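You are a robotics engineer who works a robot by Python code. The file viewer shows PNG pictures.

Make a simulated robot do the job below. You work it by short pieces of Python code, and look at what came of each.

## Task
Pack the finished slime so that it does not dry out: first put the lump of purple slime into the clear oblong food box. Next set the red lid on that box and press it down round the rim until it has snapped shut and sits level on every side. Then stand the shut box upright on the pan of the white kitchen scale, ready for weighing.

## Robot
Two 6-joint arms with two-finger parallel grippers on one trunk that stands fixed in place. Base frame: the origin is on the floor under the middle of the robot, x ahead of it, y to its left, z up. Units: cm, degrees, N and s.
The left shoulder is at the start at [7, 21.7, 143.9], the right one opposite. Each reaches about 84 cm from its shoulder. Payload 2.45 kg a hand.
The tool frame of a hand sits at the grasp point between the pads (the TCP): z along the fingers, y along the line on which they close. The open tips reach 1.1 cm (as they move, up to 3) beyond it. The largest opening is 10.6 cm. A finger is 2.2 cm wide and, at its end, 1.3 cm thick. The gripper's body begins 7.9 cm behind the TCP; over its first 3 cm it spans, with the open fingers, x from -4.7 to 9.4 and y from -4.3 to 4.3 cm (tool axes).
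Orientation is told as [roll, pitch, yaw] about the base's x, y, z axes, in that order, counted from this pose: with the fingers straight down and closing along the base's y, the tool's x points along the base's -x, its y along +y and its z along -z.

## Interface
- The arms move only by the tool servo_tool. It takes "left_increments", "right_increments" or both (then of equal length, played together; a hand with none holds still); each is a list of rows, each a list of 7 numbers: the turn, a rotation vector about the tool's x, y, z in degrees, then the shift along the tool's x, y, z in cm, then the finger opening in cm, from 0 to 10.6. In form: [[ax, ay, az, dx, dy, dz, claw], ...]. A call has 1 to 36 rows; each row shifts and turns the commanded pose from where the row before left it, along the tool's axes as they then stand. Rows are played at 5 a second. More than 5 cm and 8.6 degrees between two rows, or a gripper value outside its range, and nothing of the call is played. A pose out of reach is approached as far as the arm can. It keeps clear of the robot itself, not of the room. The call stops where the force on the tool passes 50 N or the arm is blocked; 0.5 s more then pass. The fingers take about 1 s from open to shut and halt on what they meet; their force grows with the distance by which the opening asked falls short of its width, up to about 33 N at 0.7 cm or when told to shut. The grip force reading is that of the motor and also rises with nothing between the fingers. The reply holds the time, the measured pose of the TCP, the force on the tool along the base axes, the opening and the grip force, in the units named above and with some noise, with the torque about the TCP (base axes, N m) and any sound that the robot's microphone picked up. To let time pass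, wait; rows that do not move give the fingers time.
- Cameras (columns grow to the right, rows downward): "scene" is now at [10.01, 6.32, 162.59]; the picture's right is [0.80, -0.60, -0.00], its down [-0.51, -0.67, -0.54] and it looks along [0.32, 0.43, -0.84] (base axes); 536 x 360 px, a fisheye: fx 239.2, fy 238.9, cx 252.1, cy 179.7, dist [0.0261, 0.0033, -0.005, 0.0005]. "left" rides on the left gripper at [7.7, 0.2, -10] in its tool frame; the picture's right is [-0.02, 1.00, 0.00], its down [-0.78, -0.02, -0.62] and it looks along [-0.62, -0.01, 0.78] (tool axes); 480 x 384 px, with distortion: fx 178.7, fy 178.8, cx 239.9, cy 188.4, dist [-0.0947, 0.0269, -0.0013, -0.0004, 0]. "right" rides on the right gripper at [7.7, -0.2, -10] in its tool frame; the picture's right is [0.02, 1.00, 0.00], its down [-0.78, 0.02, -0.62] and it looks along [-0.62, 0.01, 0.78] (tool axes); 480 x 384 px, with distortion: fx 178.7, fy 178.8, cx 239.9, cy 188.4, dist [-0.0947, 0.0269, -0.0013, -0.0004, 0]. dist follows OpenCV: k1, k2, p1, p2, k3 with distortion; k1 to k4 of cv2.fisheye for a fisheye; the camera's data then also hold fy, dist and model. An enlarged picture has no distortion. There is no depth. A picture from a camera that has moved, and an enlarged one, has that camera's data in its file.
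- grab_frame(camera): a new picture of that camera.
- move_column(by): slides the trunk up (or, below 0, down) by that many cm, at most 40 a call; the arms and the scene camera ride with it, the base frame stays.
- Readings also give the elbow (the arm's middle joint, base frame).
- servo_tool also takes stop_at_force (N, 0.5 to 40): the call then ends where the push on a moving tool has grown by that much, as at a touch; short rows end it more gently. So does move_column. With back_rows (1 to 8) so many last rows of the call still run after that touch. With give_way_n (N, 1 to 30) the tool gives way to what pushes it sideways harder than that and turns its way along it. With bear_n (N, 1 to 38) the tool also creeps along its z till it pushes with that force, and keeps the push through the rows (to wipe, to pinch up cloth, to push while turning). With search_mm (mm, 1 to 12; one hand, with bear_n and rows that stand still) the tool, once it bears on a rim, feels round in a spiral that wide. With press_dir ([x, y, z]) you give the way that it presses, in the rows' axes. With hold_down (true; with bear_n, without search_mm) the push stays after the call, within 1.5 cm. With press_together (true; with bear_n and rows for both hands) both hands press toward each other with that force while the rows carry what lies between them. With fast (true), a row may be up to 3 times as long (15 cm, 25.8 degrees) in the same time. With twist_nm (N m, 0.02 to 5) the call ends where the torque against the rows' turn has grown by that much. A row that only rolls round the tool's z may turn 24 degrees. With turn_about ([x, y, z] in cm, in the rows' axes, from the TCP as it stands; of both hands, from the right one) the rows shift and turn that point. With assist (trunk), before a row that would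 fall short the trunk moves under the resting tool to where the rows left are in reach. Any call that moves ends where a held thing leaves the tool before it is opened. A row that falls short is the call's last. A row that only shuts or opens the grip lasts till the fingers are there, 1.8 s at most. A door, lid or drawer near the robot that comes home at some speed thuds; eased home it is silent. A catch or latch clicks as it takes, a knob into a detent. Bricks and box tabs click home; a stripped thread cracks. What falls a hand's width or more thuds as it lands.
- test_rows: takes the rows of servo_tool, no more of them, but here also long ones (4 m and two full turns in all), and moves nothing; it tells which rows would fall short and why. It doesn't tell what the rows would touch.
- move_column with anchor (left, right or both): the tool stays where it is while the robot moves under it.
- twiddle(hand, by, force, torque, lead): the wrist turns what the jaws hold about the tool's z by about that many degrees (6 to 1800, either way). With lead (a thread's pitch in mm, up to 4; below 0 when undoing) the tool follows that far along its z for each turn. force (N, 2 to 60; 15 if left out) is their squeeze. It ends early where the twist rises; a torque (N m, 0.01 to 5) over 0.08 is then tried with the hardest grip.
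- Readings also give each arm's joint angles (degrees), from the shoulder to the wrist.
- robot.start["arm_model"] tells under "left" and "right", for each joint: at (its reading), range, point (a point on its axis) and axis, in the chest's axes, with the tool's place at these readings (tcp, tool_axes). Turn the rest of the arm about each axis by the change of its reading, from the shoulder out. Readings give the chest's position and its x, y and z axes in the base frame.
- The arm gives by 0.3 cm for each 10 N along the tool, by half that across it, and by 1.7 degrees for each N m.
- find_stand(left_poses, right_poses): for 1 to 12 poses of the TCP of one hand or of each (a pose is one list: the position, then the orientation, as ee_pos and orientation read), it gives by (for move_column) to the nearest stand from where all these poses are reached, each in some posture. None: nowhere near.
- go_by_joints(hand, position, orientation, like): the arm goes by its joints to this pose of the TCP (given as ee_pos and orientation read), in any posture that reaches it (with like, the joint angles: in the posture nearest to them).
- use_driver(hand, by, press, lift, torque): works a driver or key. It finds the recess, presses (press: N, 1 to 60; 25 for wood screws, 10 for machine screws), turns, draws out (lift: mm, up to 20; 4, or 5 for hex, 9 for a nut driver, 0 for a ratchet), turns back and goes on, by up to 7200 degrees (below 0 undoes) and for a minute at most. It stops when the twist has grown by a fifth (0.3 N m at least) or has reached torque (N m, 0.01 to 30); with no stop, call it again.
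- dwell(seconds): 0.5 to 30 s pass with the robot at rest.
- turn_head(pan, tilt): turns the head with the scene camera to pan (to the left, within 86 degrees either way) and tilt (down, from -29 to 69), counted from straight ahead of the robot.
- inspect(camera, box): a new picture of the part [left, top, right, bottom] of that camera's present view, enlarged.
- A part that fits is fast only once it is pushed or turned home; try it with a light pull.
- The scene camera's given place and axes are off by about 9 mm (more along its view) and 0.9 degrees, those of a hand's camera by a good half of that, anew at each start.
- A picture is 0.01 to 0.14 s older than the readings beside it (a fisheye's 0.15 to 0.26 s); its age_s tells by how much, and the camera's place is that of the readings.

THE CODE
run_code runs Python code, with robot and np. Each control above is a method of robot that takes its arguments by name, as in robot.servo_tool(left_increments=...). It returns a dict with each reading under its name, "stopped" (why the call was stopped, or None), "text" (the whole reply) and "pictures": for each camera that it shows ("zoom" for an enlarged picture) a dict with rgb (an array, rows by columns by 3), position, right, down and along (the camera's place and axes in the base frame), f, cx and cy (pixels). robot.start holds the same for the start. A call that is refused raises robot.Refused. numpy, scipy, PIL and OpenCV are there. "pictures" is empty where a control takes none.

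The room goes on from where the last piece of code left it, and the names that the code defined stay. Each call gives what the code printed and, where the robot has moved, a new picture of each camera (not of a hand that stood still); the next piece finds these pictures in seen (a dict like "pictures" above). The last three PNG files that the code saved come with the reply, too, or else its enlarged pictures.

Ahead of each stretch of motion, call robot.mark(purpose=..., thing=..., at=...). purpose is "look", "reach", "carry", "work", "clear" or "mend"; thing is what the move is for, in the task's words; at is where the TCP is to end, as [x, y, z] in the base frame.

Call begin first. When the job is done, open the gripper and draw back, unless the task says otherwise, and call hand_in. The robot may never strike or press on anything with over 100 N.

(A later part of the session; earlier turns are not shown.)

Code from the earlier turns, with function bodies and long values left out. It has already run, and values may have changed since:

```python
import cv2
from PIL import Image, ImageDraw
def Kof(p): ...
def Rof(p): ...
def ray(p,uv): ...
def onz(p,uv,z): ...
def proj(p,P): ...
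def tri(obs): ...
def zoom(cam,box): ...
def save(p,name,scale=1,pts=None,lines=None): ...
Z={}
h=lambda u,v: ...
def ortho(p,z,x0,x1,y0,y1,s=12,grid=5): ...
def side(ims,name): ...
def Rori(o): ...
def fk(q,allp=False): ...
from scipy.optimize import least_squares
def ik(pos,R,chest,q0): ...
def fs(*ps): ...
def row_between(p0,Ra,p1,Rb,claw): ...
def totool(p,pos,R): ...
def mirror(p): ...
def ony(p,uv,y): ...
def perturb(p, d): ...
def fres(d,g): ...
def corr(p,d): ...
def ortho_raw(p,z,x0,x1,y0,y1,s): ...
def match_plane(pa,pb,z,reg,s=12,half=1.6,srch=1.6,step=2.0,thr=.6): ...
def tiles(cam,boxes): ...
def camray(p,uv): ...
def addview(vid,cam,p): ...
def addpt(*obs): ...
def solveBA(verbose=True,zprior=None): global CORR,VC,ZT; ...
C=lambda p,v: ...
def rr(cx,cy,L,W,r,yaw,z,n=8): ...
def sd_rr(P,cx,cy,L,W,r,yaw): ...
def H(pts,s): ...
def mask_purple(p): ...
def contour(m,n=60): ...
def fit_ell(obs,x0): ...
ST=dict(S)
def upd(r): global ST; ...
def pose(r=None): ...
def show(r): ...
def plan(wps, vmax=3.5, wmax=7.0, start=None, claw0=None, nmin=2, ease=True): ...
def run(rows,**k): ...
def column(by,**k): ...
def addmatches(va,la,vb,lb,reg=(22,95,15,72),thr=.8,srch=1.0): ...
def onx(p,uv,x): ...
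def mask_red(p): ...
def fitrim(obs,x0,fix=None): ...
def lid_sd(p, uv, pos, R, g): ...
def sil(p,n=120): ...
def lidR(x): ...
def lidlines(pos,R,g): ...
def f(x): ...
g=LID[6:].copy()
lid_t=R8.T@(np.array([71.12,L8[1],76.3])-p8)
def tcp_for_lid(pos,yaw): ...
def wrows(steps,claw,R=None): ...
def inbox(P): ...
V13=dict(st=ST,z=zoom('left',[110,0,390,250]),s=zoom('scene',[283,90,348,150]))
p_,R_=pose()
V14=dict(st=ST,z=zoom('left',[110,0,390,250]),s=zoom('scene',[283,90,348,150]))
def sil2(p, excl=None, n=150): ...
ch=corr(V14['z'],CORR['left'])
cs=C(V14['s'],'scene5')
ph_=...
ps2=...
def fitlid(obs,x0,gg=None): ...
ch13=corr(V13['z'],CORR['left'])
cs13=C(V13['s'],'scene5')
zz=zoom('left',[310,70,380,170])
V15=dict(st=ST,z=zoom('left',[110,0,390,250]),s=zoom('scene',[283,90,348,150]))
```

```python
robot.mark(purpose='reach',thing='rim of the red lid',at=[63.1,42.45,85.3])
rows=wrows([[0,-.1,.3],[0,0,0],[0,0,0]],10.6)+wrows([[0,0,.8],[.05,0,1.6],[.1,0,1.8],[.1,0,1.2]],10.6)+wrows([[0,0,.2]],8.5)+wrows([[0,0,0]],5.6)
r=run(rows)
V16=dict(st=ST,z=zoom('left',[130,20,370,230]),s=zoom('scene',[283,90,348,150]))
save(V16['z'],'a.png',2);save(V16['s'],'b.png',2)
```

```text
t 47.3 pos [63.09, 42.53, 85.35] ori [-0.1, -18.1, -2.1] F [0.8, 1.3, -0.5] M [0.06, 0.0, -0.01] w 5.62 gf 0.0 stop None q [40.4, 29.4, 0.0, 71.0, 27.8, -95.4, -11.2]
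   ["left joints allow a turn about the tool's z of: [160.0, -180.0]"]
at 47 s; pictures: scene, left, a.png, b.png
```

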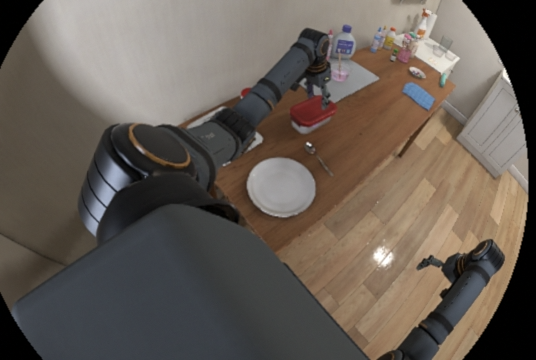

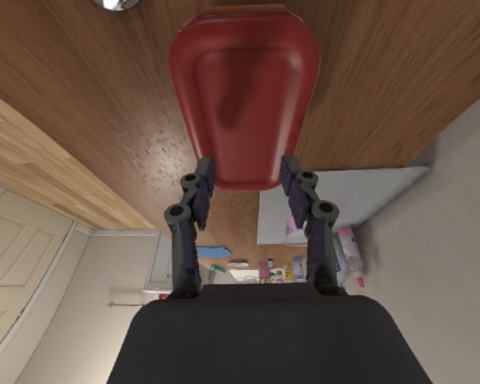

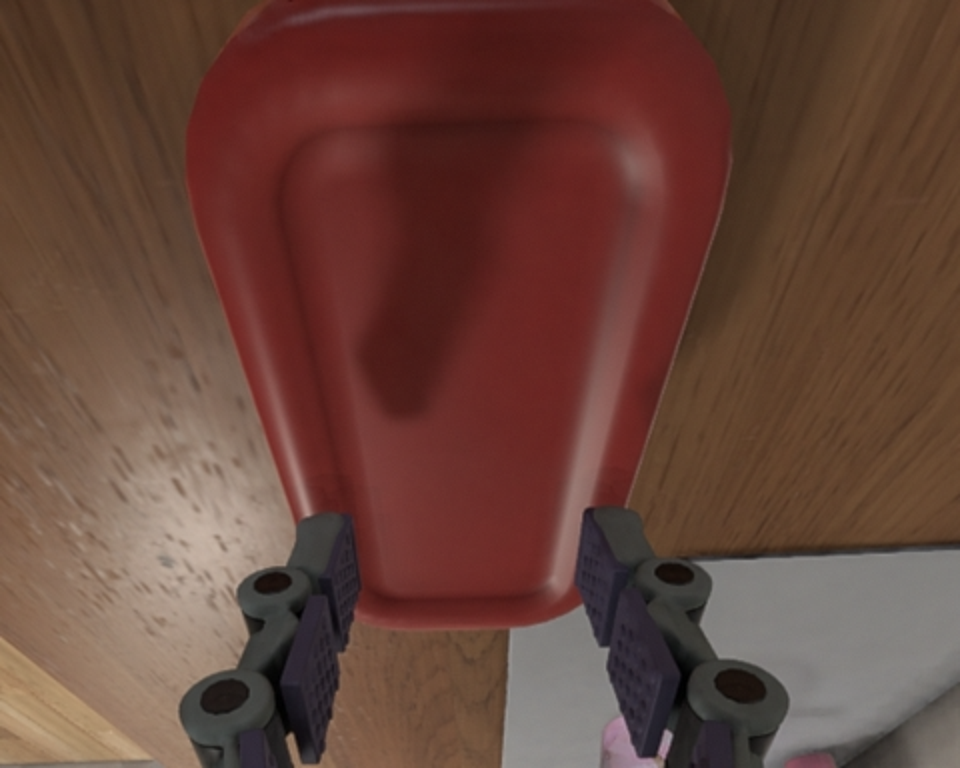

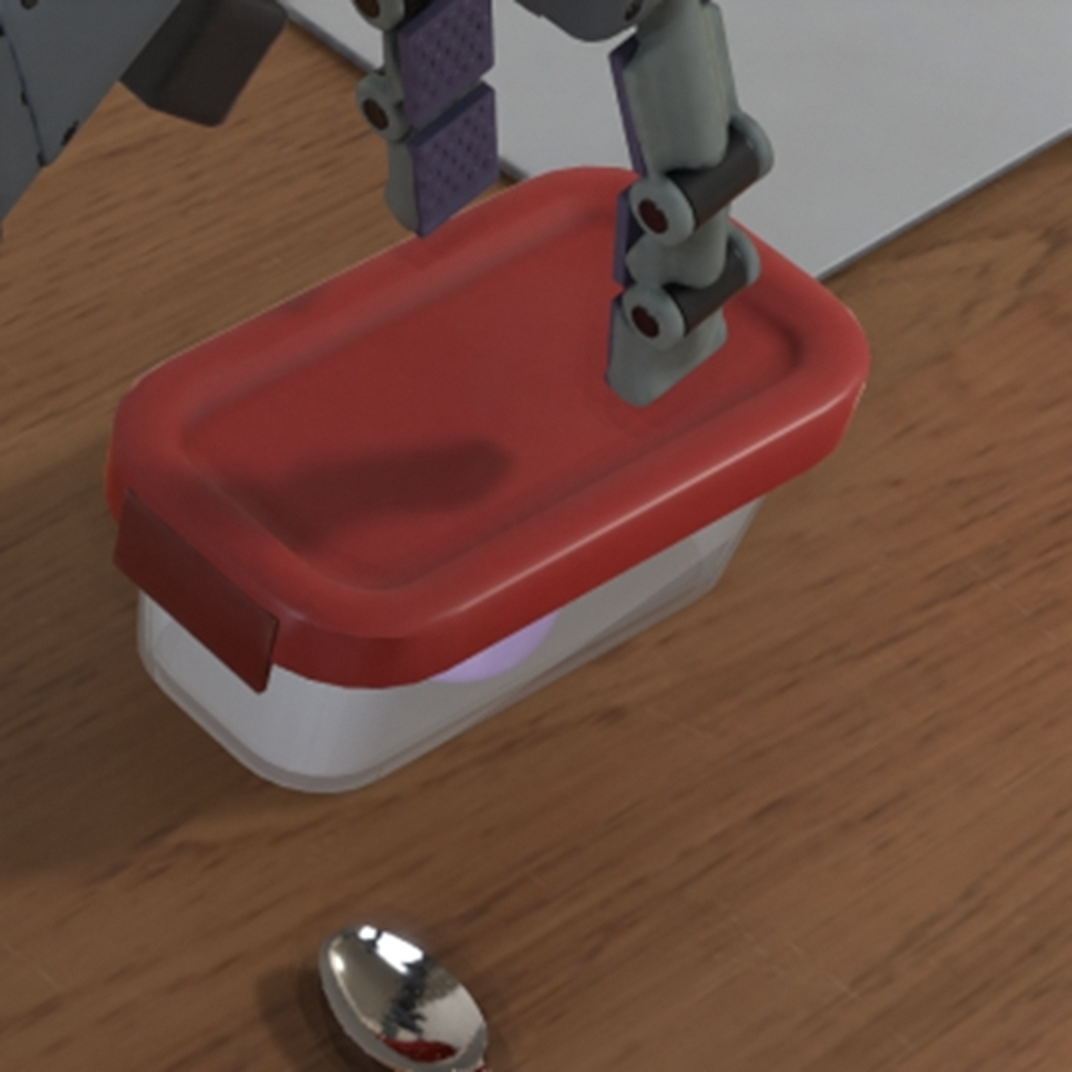

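```python
V16['z2']=zoom('left',[150,0,345,205])
cs=C(V16['s'],'scene5');ch=corr(V16['z'],CORR['left'])
ps16=H([(104,490),(108,450),(117,408),(138,379),(220,334),(320,285),(410,238),(520,182),(552,171),(590,167),(625,171),(770,243),(820,281),(855,318),(869,350),(866,385),(837,450),(815,467),(700,528),(560,607),(460,665),(420,682),(370,688),(320,683),(280,667),(112,515)],2)
ph16=H([(245,22),(205,80),(187,140),(188,195),(215,285),(255,405),(292,512),(372,624),(420,629),(490,630),(545,622),(575,608),(632,495),(665,385),(705,250),(730,170),(728,105),(712,58),(685,22)],2)
L16,e=fitlid([(ch,ph16),(cs,ps16)],[63,42.5,80.5,-2,0,0]);print('both',L16,e)
print('hand',fitlid([(ch,ph16)],L16));print('scene',fitlid([(cs,ps16)],L16))
save(cs,'a.png',2,lines=lidlines(L16[:3],lidR(L16),g));save(V16['z2'],'b.png',2)
```

```text
both [63.02 42.45 80.34 -1.9   0.24 -0.21] 0.0361550487157416
hand (array([63.12, 42.38, 80.26, -1.88,  0.08,  0.27]), np.float64(0.013296438587906412))
scene (array([62.82, 42.35, 80.52, -1.78,  0.39, -0.5 ]), np.float64(0.02228118928259426))
at 47 s; pictures: a.png, b.png
```

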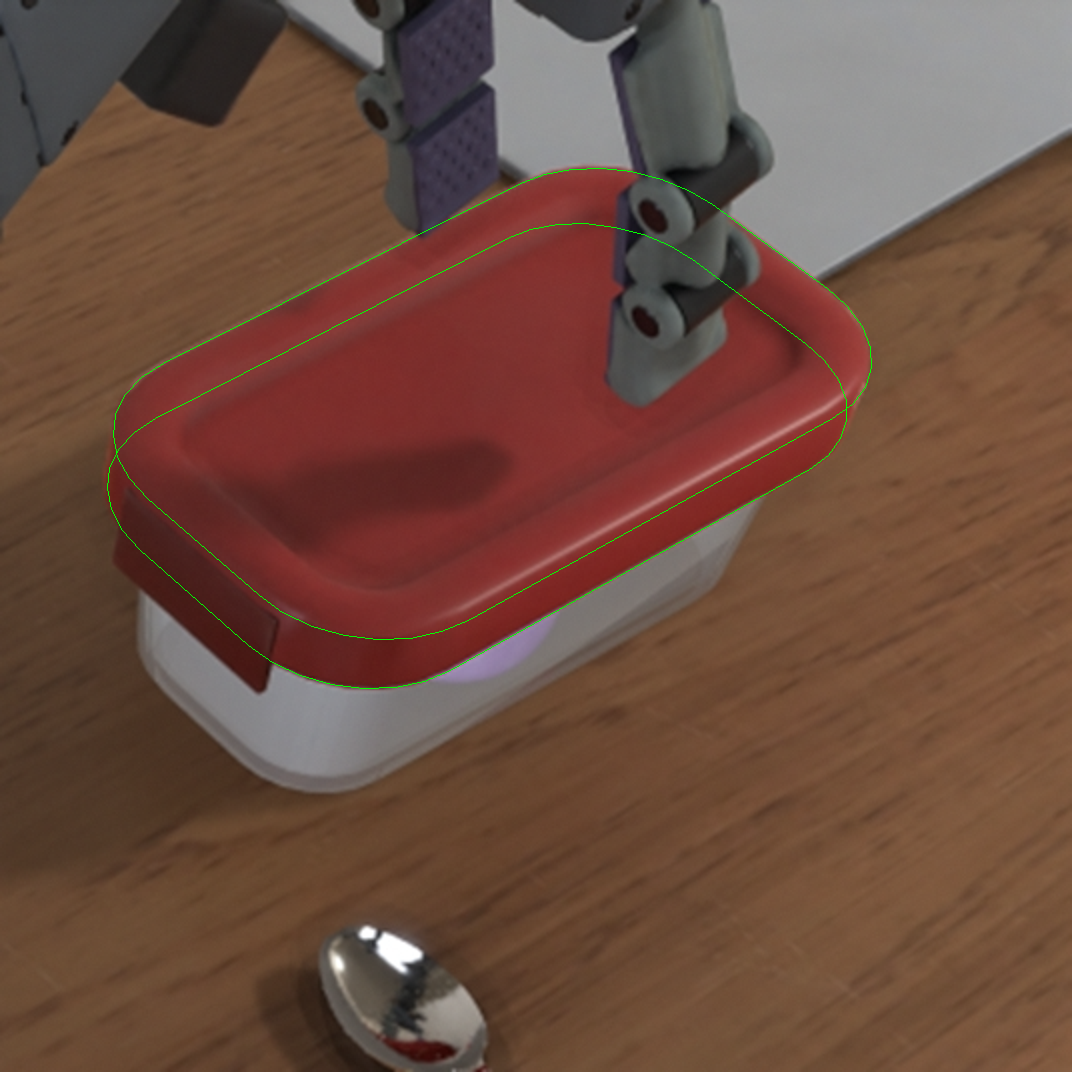

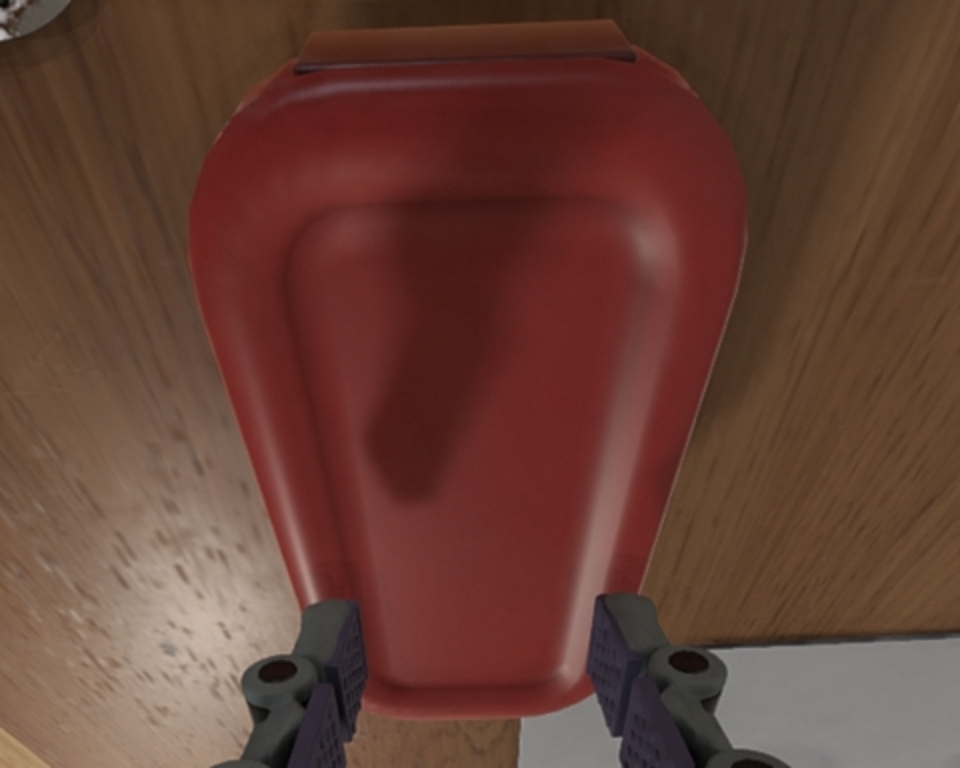

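```python
robot.mark(purpose='work',thing='rim of the red lid',at=[63.1,42.45,82.9])
rows=wrows([[0,-.03,-.5],[0,-.03,-.5],[0,0,-.5]]+[[0,0,-.2]]*11,6.5)
r=run(rows,stop_at_force=30)
print(r['text'])
V17=dict(st=ST,z=zoom('left',[130,0,370,230]),s=zoom('scene',[283,90,348,150]))
save(V17['z'],'a.png',2);save(V17['s'],'b.png',2)
```

```text
t 51.0 pos [63.42, 42.44, 83.61] ori [0.1, -18.8, -2.1] F [-2.0, 0.2, 7.5] M [-0.01, 0.05, 0.01] w 6.5 gf 1.5 stop stopped in row 14 (left hand): the force on the tool changed by as much as was asked; the commanded pose now lies on the row's line, as far along as the tool got q [39.0, 28.8, 0.0, 69.6, 27.5, -92.2, -11.6]
   ["left joints allow a turn about the tool's z of: [160.0, -180.0]", 'heard: snap', "stopped in row 14 (left hand): the force on the tool changed by as much as was asked; the commanded pose now lies on the row's line, as far along as the tool got"]
t: 51.0
left_ee_pos: [63.42, 42.44, 83.61]
left_orientation: [0.1, -18.8, -2.1]
left_force: [-2.0, 0.2, 7.5]
left_moment: [-0.01, 0.05, 0.01]
left_width: 6.5
left_finger_force: 1.5
left_joint angles: [39.0, 28.8, 0.0, 69.6, 27.5, -92.2, -11.6]
left_elbow: [25.21, 36.17, 95.42]
right_ee_pos: [53.0, -21.6, 72.58]
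right_orientation: [-0.1, 0.1, 0.0]
right_force: [-0.7, -0.6, -0.6]
right_moment: [0.01, -0.03, 0.0]
right_width: 10.6
right_finger_force: 0.1
right_joint angles: [22.9, 0.0, 0.0, 84.6, -0.1, -107.5, 0.0]
right_elbow: [21.3, -21.39, 87.42]
left joints allow a turn about the tool's z of: [160.0, -180.0]
trunk travel left (down, up): [-61.2, 32.8]
chest position: [0.23, 0.1, 113.8]
chest axes: [[1.0, 0.0001, -0.002], [-0.0001, 1.0, -0.0003], [0.002, 0.0003, 1.0]]
head pan, tilt: [53.0, 57.3]
heard: snap
stopped in row 14 (left hand): the force on the tool changed by as much as was asked; the commanded pose now lies on the row's line, as far along as the tool got
at 51 s; pictures: scene, left, a.png, b.png
```

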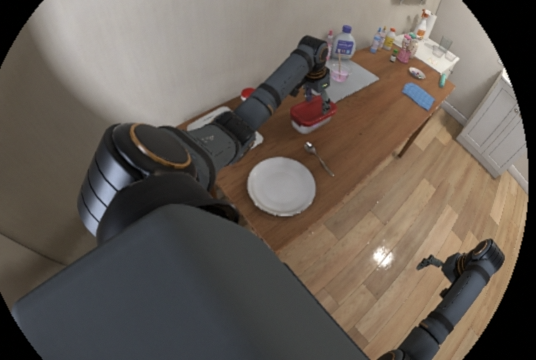

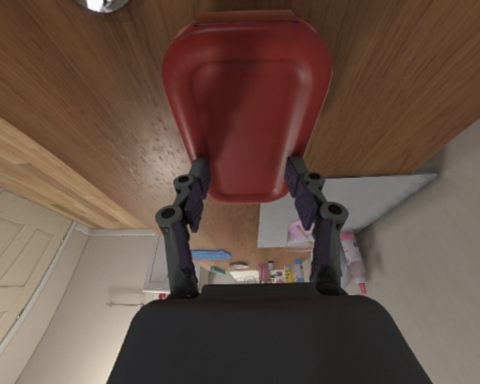

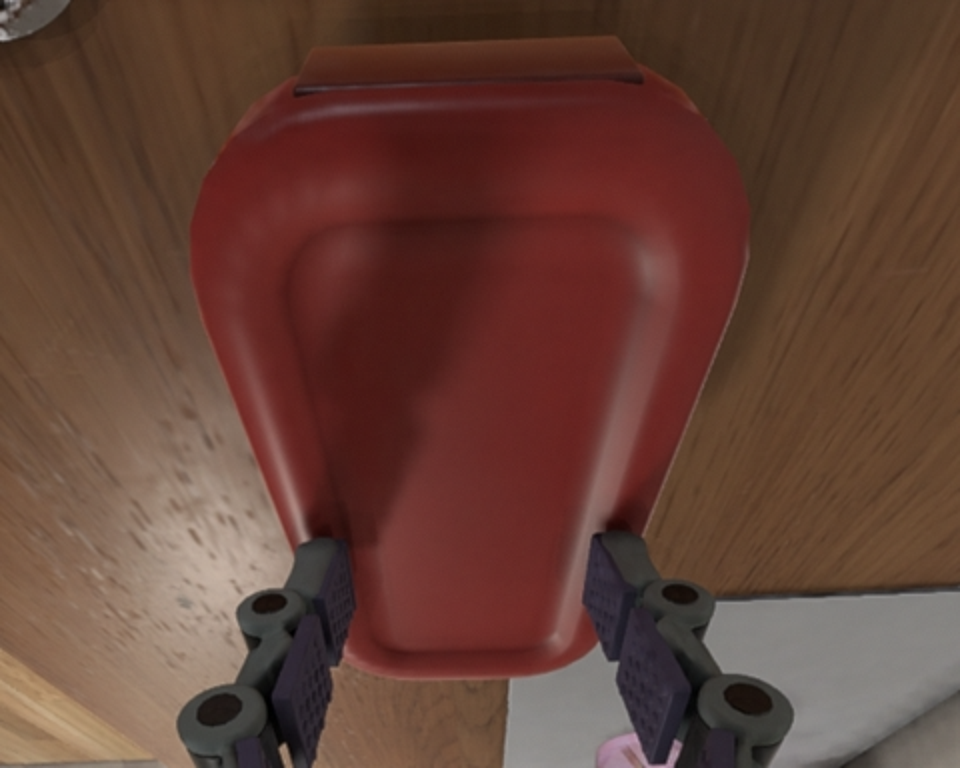

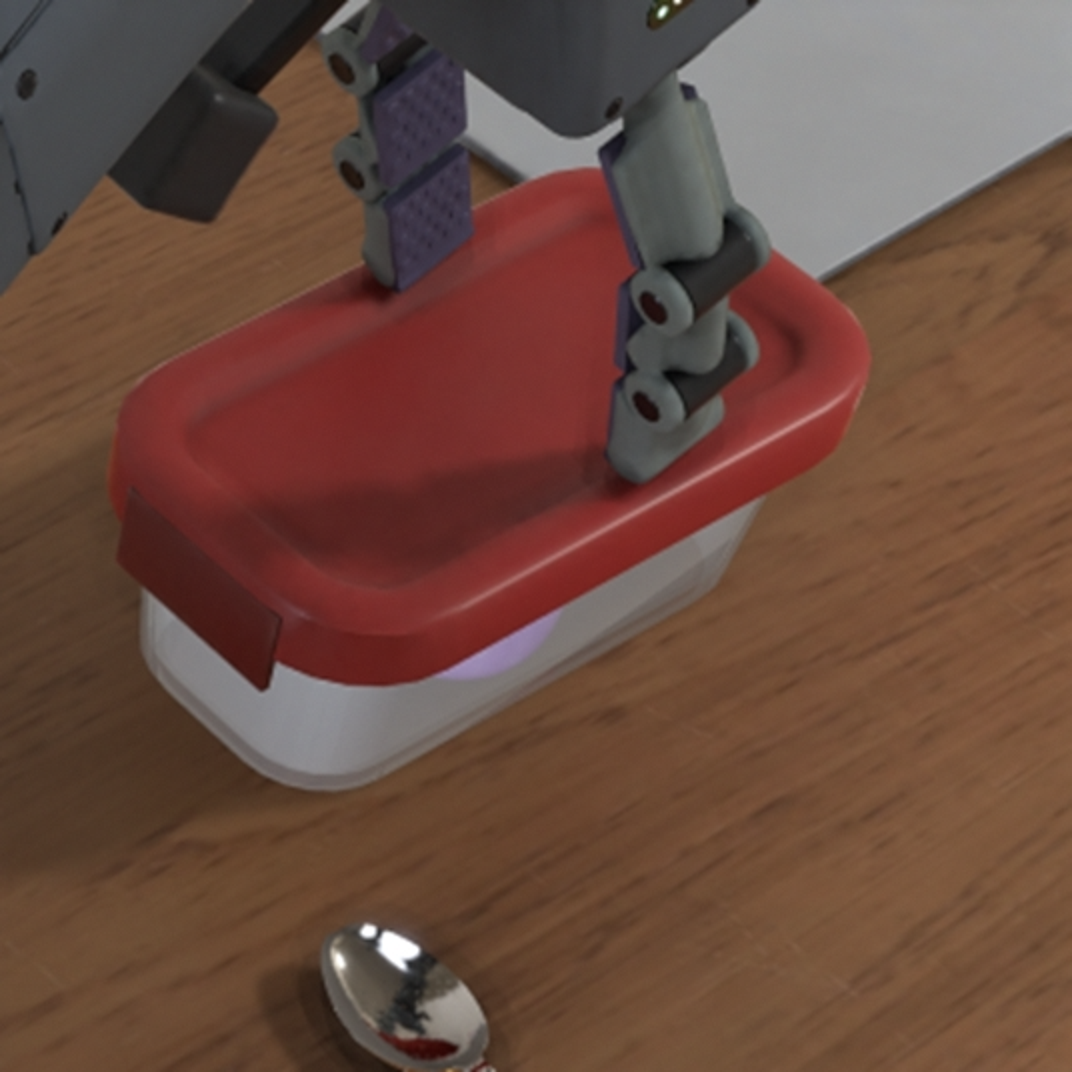

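```python
Rp=Rori([0,-18,-2.0])
def rimpt(s_,z): return np.array([63.05+s_*np.cos(np.radians(-2))+.1,42.45+s_*np.sin(np.radians(-2)),z])
def press(s_,force=32):
    p_,_=pose();tg=rimpt(s_,84.3)
    robot.mark(purpose='work',thing='rim of the red lid',at=[float(v) for v in rimpt(s_,83.4)])
    up=p_+[0,0,1.2];mid=(p_+tg)/2;mid[2]=85.3
    run(plan([(up,Rp,6.5),(mid,Rp,6.5),(tg+[0,0,.5],Rp,6.5),(tg,Rp,6.5)],vmax=2.6,claw0=6.5))
    p_,_=pose();d=tg-p_
    return run(wrows([[d[0]/2,d[1]/2,-.25]]*2+[[0,0,-.25]]*11,6.5),stop_at_force=force)
r=press(-6.4)
V18=dict(st=ST,z=zoom('left',[130,30,370,260]),s=zoom('scene',[283,90,348,150]))
save(V18['z'],'a.png',2);save(V18['s'],'b.png',2)
```

```text
t 52.5 pos [56.73, 42.71, 84.13] ori [-0.2, -17.2, -2.0] F [-1.3, 0.0, -0.8] M [0.0, -0.01, -0.01] w 6.41 gf 0.2 stop None q [25.1, 39.1, 0.0, 88.0, 39.8, -96.1, -3.1]
   ["left joints allow a turn about the tool's z of: [160.0, -170.0]"]
t 55.3 pos [56.57, 42.84, 83.76] ori [0.0, -17.6, -2.2] F [-0.1, 2.0, 10.2] M [0.07, 0.03, 0.05] w 5.57 gf 1.8 stop stopped in row 11 (left hand): the force on the tool changed by as much as was asked; the commanded pose now lies on the row's line, as far along as the tool got q [24.6, 39.1, 0.0, 87.8, 39.6, -95.2, -3.4]
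   ["left joints allow a turn about the tool's z of: [160.0, -170.0]", "stopped in row 11 (left hand): the force on the tool changed by as much as was asked; the commanded pose now lies on the row's line, as far along as the tool got"]
at 55 s; pictures: scene, left, a.png, b.png
```

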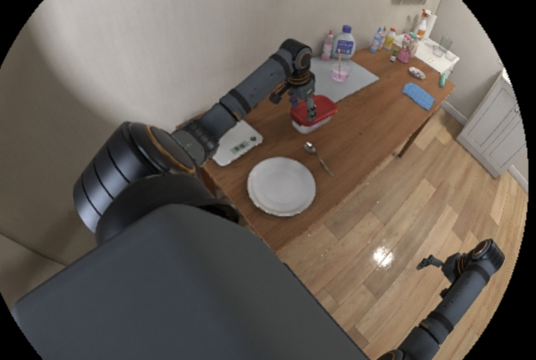

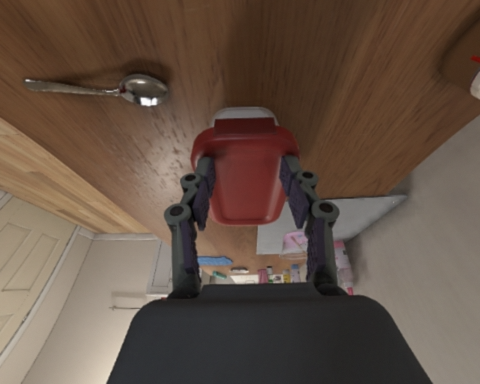

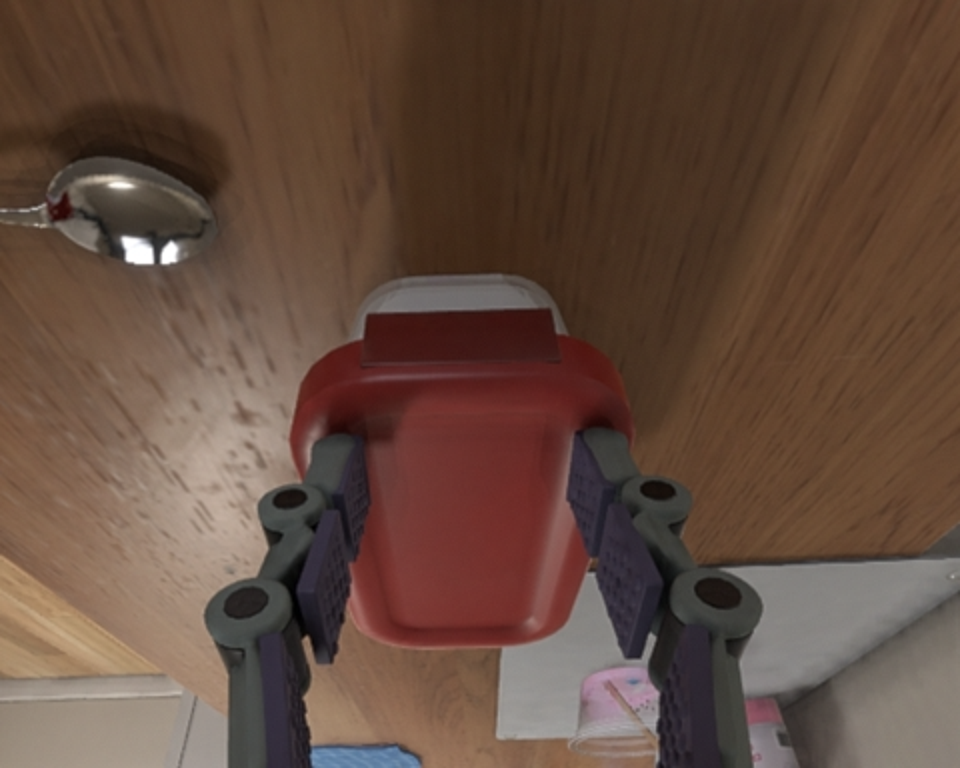

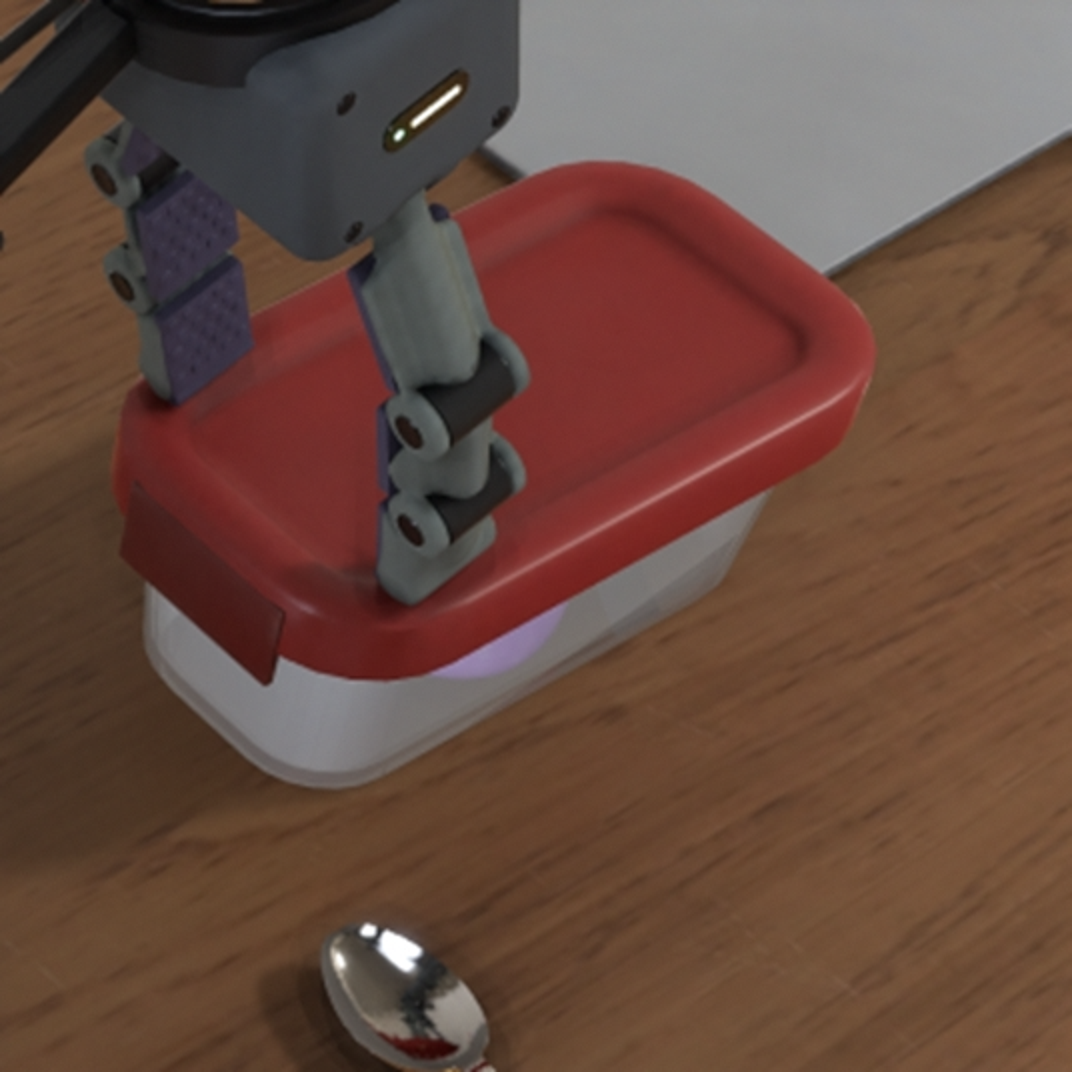

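```python
r=press(6.4)
V19=dict(st=ST,z=zoom('left',[130,0,370,230]),s=zoom('scene',[283,90,348,150]))
save(V19['z'],'a.png',2);save(V19['s'],'b.png',2)
```

```text
t 57.4 pos [69.44, 42.14, 83.67] ori [-0.1, -17.6, -1.8] F [-1.6, 1.1, 2.9] M [0.15, 0.03, -0.02] w 6.46 gf 0.6 stop None q [57.2, 21.8, 0.0, 41.7, 17.3, -83.8, -17.9]
   ["left joints allow a turn about the tool's z of: [150.0, -190.0]"]
t 60.3 pos [69.86, 42.28, 83.84] ori [0.1, -18.0, -1.8] F [-3.8, 1.4, 9.7] M [0.12, 0.1, -0.01] w 5.57 gf 1.2 stop stopped in row 12 (left hand): the force on the tool changed by as much as was asked; the commanded pose now lies on the row's line, as far along as the tool got q [59.0, 21.7, 0.0, 38.8, 16.8, -82.3, -18.6]
   ["left joints allow a turn about the tool's z of: [150.0, -190.0]", "stopped in row 12 (left hand): the force on the tool changed by as much as was asked; the commanded pose now lies on the row's line, as far along as the tool got"]
at 60 s; pictures: scene, left, a.png, b.png
```

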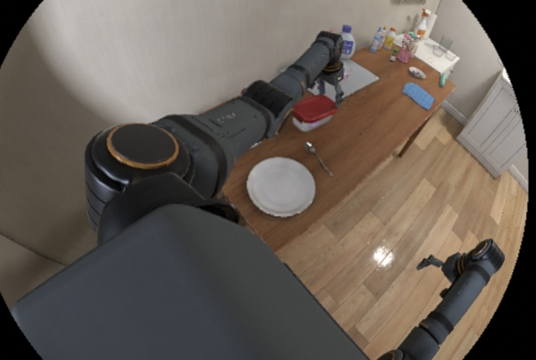

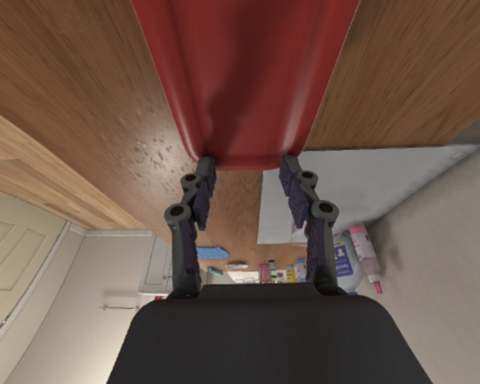

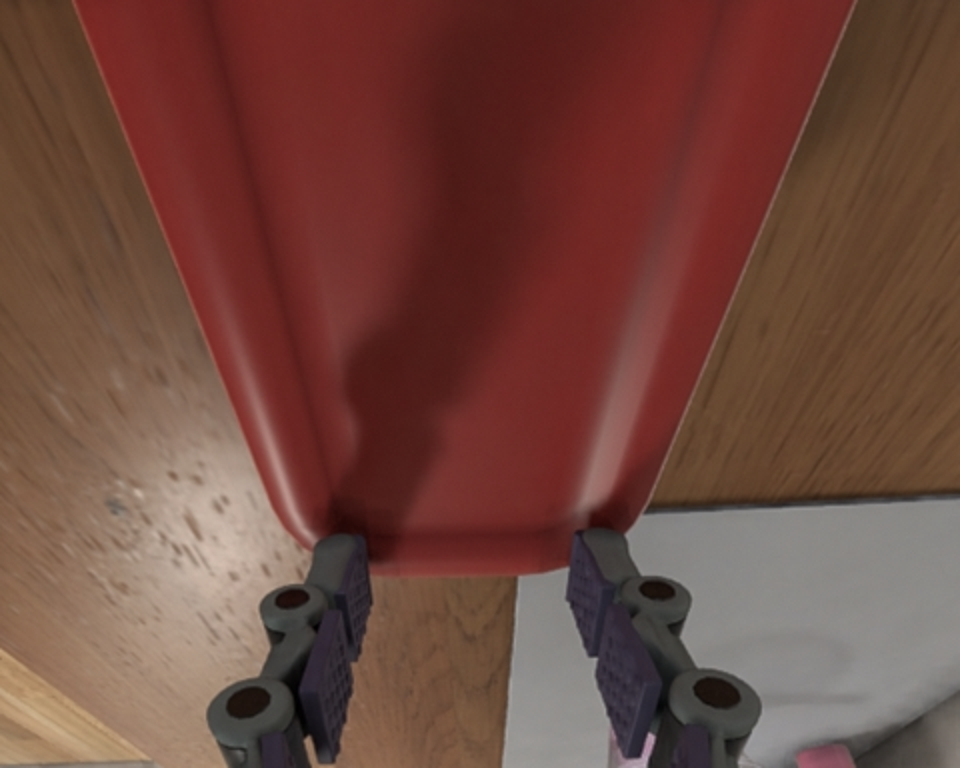

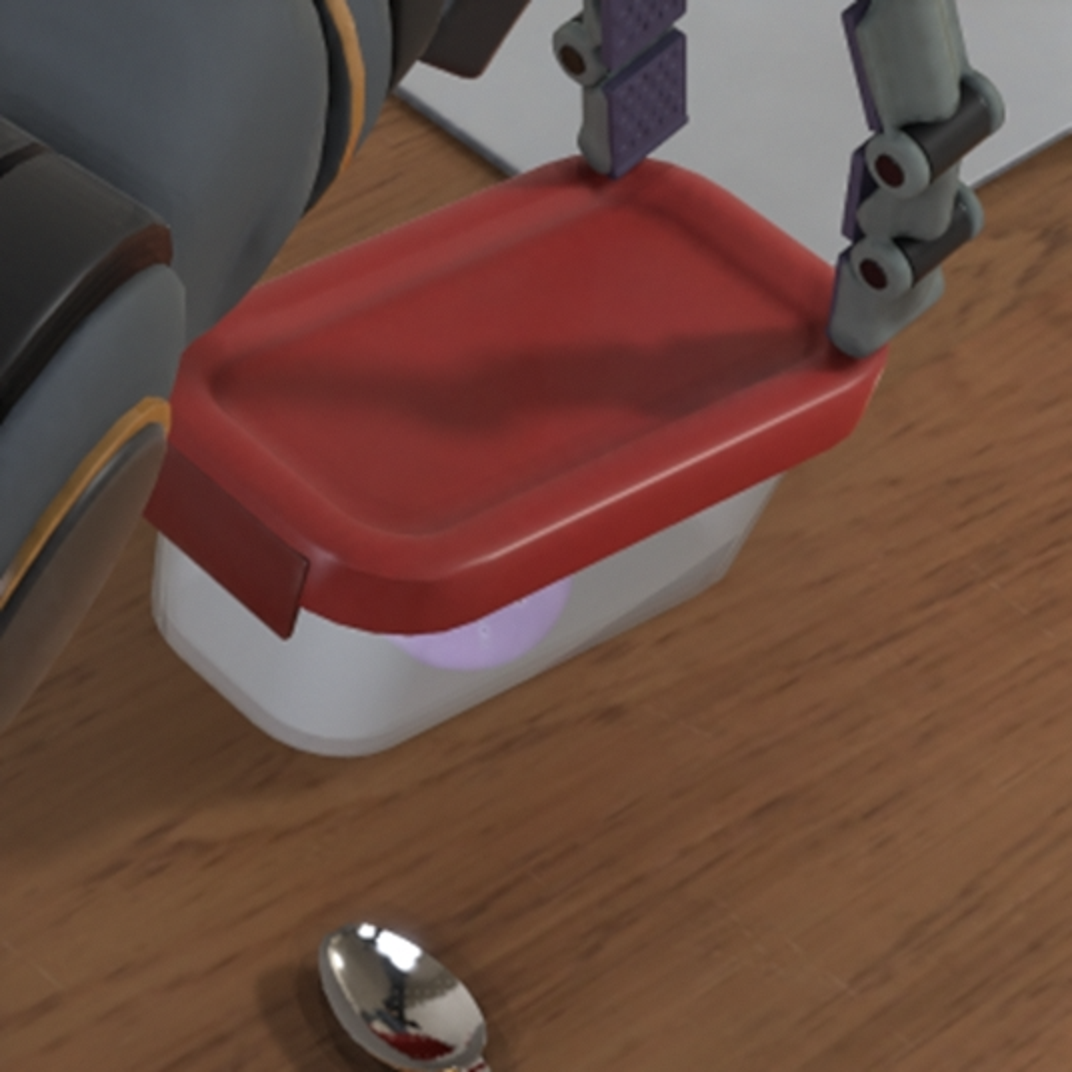

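```python
robot.mark(purpose='clear',thing='red lid',at=[63.3,42.45,85.0])
rows=wrows([[-.2,0,.03],[-.2,0,.06],[-.15,0,.1],[-.05,0,.2],[0,0,.4],[-.3,0,.8]],5.6)+wrows([[-1.2,.04,.3]],7.0)+wrows([[-1.9,.06,0]],8.5)+wrows([[-1.7,.06,-.2]],10)+wrows([[-.9,.02,-.4]],10.6)+wrows([[0,0,0]],10.6)
r=run(rows)
V20=dict(st=ST,z=zoom('left',[140,0,360,215]),s=zoom('scene',[283,90,348,150]))
save(V20['z'],'a.png',2);save(V20['s'],'b.png',2)
cl=C(Z['l_scale'],'left0')
SC=onz(cl,H([(165,133),(480,100),(790,66),(853,130),(800,385),(738,630),(680,680),(440,698),(200,716),(146,670),(120,440),(97,215)],2),75.65)
s=least_squares(lambda x:sd_rr(SC,*x[:4],1.8,x[4]),[35,55,17,22,2]);print('scale',s.x)
```

```text
t 62.9 pos [63.02, 42.5, 84.39] ori [-0.2, -18.2, -1.8] F [0.7, -0.4, -0.1] M [0.01, 0.0, -0.03] w 10.61 gf 0.0 stop None q [39.1, 29.2, 0.0, 71.2, 27.9, -94.2, -10.8]
   ["left joints allow a turn about the tool's z of: [160.0, -180.0]"]
scale [34.53 55.02 16.8  21.9   2.86]
at 63 s; pictures: scene, left, a.png, b.png
```

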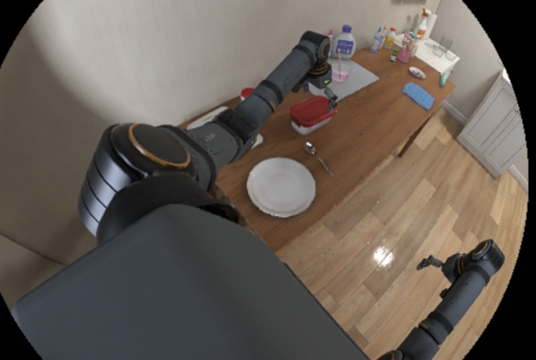

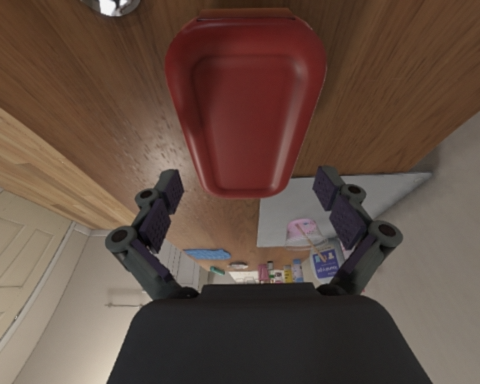

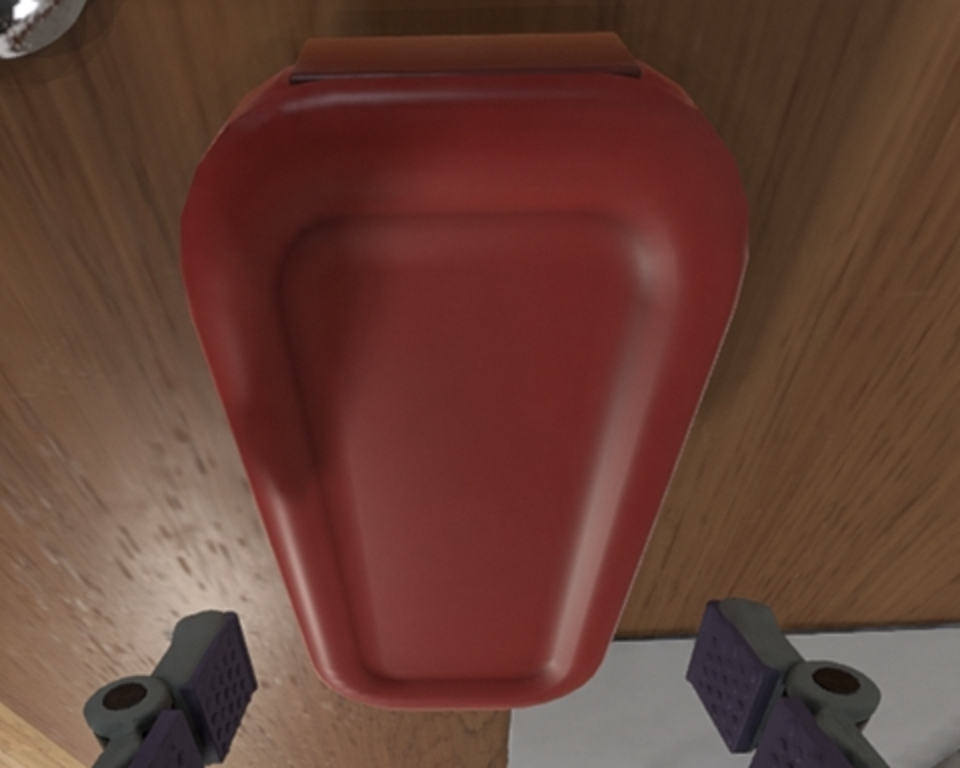

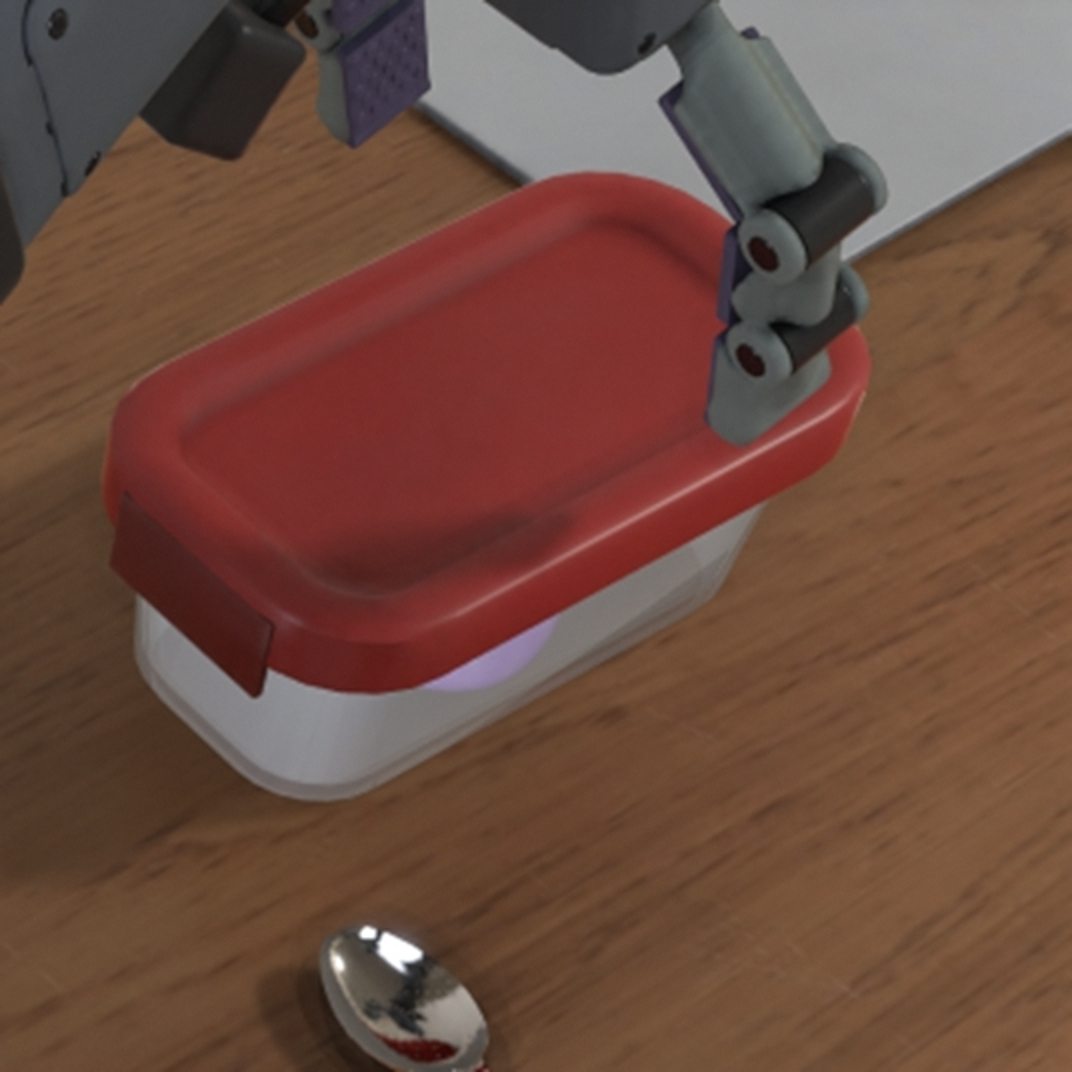

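```python
cs=C(V20['s'],'scene5');ch=corr(V20['z'],CORR['left'])
ps20=H([(102,490),(106,455),(116,410),(136,383),(220,338),(320,289),(410,244),(525,186),(555,175),(592,171),(630,176),(675,194),(715,219),(866,345),(869,365),(865,392),(836,455),(812,474),(700,535),(560,611),(460,668),(418,687),(368,693),(320,688),(275,671),(108,515)],2)
ph20=H([(290,67),(255,92),(222,128),(197,170),(181,230),(186,285),(215,385),(255,500),(290,605),(315,670),(340,693),(385,708),(450,711),(530,708),(575,691),(600,668),(618,625),(660,510),(705,395),(742,280),(750,225),(738,170),(718,130),(685,92),(645,64)],2)
L20,e=fitlid([(ch,ph20),(cs,ps20)],L16);print('both',L20,e)
print('hand',fitlid([(ch,ph20)],L16));print('scene',fitlid([(cs,ps20)],L16))
ctr=np.array([34.53,55.02])+1.8*np.array([-np.sin(np.radians(2.86)),np.cos(np.radians(2.86))]);print(ctr)
Rs_=Rori([0,-18,2.9])
for dz in(-16,-14,-12,-10,-8,-5):
    ch_=np.array([0.4,0.25,143.6+dz]);print(dz)
    for ps in([63,42.4,81.5+30+dz],[50,49,92],[40,54.5,88],[34.4,56.8,86],[34.4,56.8,82.1],[34.4,56.8,92]):
        q,e=ik(np.array(ps),Rs_,ch_,[10,50,0,80,50,-80,-5]);print('   ',ps,np.round(q),round(e,2),fk(q,True)[2][3]+ch_)
```

```text
both [62.84 42.34 80.39 -2.48  0.01 -0.38] 0.01906322463043786
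hand (array([62.86, 42.28, 80.38, -2.85, -0.19,  0.66]), np.float64(0.017450894939430084))
scene (array([62.72, 42.29, 80.47, -1.93,  0.6 , -0.34]), np.float64(0.014738269393413383))
[34.44 56.82]
-16
    [63, 42.4, 95.5] [ 37.  27.   0.  69.  25. -90.  -7.] 0.0 [ 25.53  35.44 108.58]
    [50, 49, 92] [  3.  57.   0.  91.  56. -76.   4.] 0.0 [ 10.99  46.79 111.84]
    [40, 54.5, 88] [-34.  90.   0.  90.  90. -42.   3.] 2.27 [  9.5   51.5  126.07]
    [34.4, 56.8, 86] [-42.  90.   0.  83. 102. -39. -11.] 4.59 [  9.27  51.5  125.77]
    [34.4, 56.8, 82.1] [-49.  90.   0.  85. 101. -26.  -9.] 2.26 [  8.99  51.5  125.5 ]
    [34.4, 56.8, 92] [-29.  90.   0.  81. 101. -58. -11.] 7.19 [  9.63  51.5  126.3 ]
-14
    [63, 42.4, 97.5] [ 37.  27.   0.  69.  25. -90.  -7.] 0.0 [ 25.53  35.44 110.58]
    [50, 49, 92] [  3.  54.   0.  89.  54. -75.   2.] 0.0 [ 11.04  45.96 112.62]
    [40, 54.5, 88] [-38.  90.   0.  90.  89. -36.   4.] 1.31 [  9.39  51.5  127.92]
    [34.4, 56.8, 86] [-45.  90.   0.  84. 102. -32. -10.] 3.46 [  9.13  51.5  127.62]
    [34.4, 56.8, 82.1] [-52.  90.   0.  86.  99. -21.  -7.] 0.88 [  8.86  51.5  127.39]
    [34.4, 56.8, 92] [-33.  90.   0.  82. 101. -51. -11.] 6.44 [  9.52  51.5  128.11]
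-12
    [63, 42.4, 99.5] [ 37.  27.   0.  69.  25. -90.  -7.] 0.0 [ 25.53  35.44 112.58]
    [50, 49, 92] [  3.  52.   0.  87.  51. -74.   1.] 0.0 [ 11.14  45.1  113.47]
    [40, 54.5, 88] [-41.  90.   0.  91.  88. -31.   5.] 0.22 [  9.27  51.5  129.78]
    [34.4, 56.8, 86] [-49.  90.   0.  85. 101. -26.  -9.] 2.2 [  8.99  51.5  129.5 ]
    [34.4, 56.8, 82.1] [-43.  78.   0.  85.  85. -29.  -6.] 0.0 [  5.03  50.85 125.15]
    [34.4, 56.8, 92] [-37.  90.   0.  82. 102. -45. -11.] 5.58 [  9.4   51.5  129.94]
-10
    [63, 42.4, 101.5] [ 37.  27.   0.  69.  25. -90.  -7.] 0.0 [ 25.53  35.44 114.58]
    [50, 49, 92] [  4.  49.   0.  85.  49. -72.  -1.] 0.0 [ 11.29  44.2  114.41]
    [40, 54.5, 88] [-29.  74.   0.  88.  75. -43.   1.] 0.0 [  5.66  50.33 125.05]
    [34.4, 56.8, 86] [-52.  90.   0.  86.  99. -21.  -7.] 0.81 [  8.86  51.5  131.39]
    [34.4, 56.8, 82.1] [-34.  68.   0.  81.  77. -36. -10.] 0.0 [  3.2   49.26 122.64]
    [34.4, 56.8, 92] [-42.  90.   0.  83. 102. -39. -11.] 4.59 [  9.27  51.5  131.77]
-8
    [63, 42.4, 103.5] [ 37.  27.   0.  69.  25. -90.  -7.] 0.0 [ 25.53  35.44 116.58]
    [50, 49, 92] [  4.  46.   0.  82.  47. -71.  -3.] 0.0 [ 11.5   43.29 115.44]
    [40, 54.5, 88] [-23.  66.   0.  85.  69. -47.  -3.] 0.0 [  4.95  48.91 123.36]
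    [34.4, 56.8, 86] [-42.  77.   0.  85.  84. -29.  -6.] 0.0 [  4.86  50.77 128.86]
    [34.4, 56.8, 82.1] [-28.  61.   0.  77.  73. -39. -14.] 0.0 [  2.82  47.73 121.52]
    [34.4, 56.8, 92] [-45.  90.   0.  84. 102. -32. -10.] 3.46 [  9.13  51.5  133.62]
-5
    [63, 42.4, 106.5] [ 37.  27.   0.  69.  25. -90.  -7.] 0.0 [ 25.53  35.44 119.58]
    [50, 49, 92] [  5.  43.   0.  77.  44. -68.  -6.] 0.0 [ 11.97  41.91 117.16]
    [40, 54.5, 88] [-18.  57.   0.  80.  63. -49.  -8.] 0.0 [  5.    46.83 122.54]
    [34.4, 56.8, 86] [-31.  64.   0.  79.  75. -38. -12.] 0.0 [  2.89  48.41 125.82]
    [34.4, 56.8, 82.1] [-21.  53.   0.  70.  69. -41. -20.] 0.0 [  3.3   45.57 121.01]
    [34.4, 56.8, 92] [-51.  90.   0.  86. 100. -23.  -8.] 1.52 [  8.92  51.5  136.44]
at 63 s; pictures: none, as the robot has not moved
```

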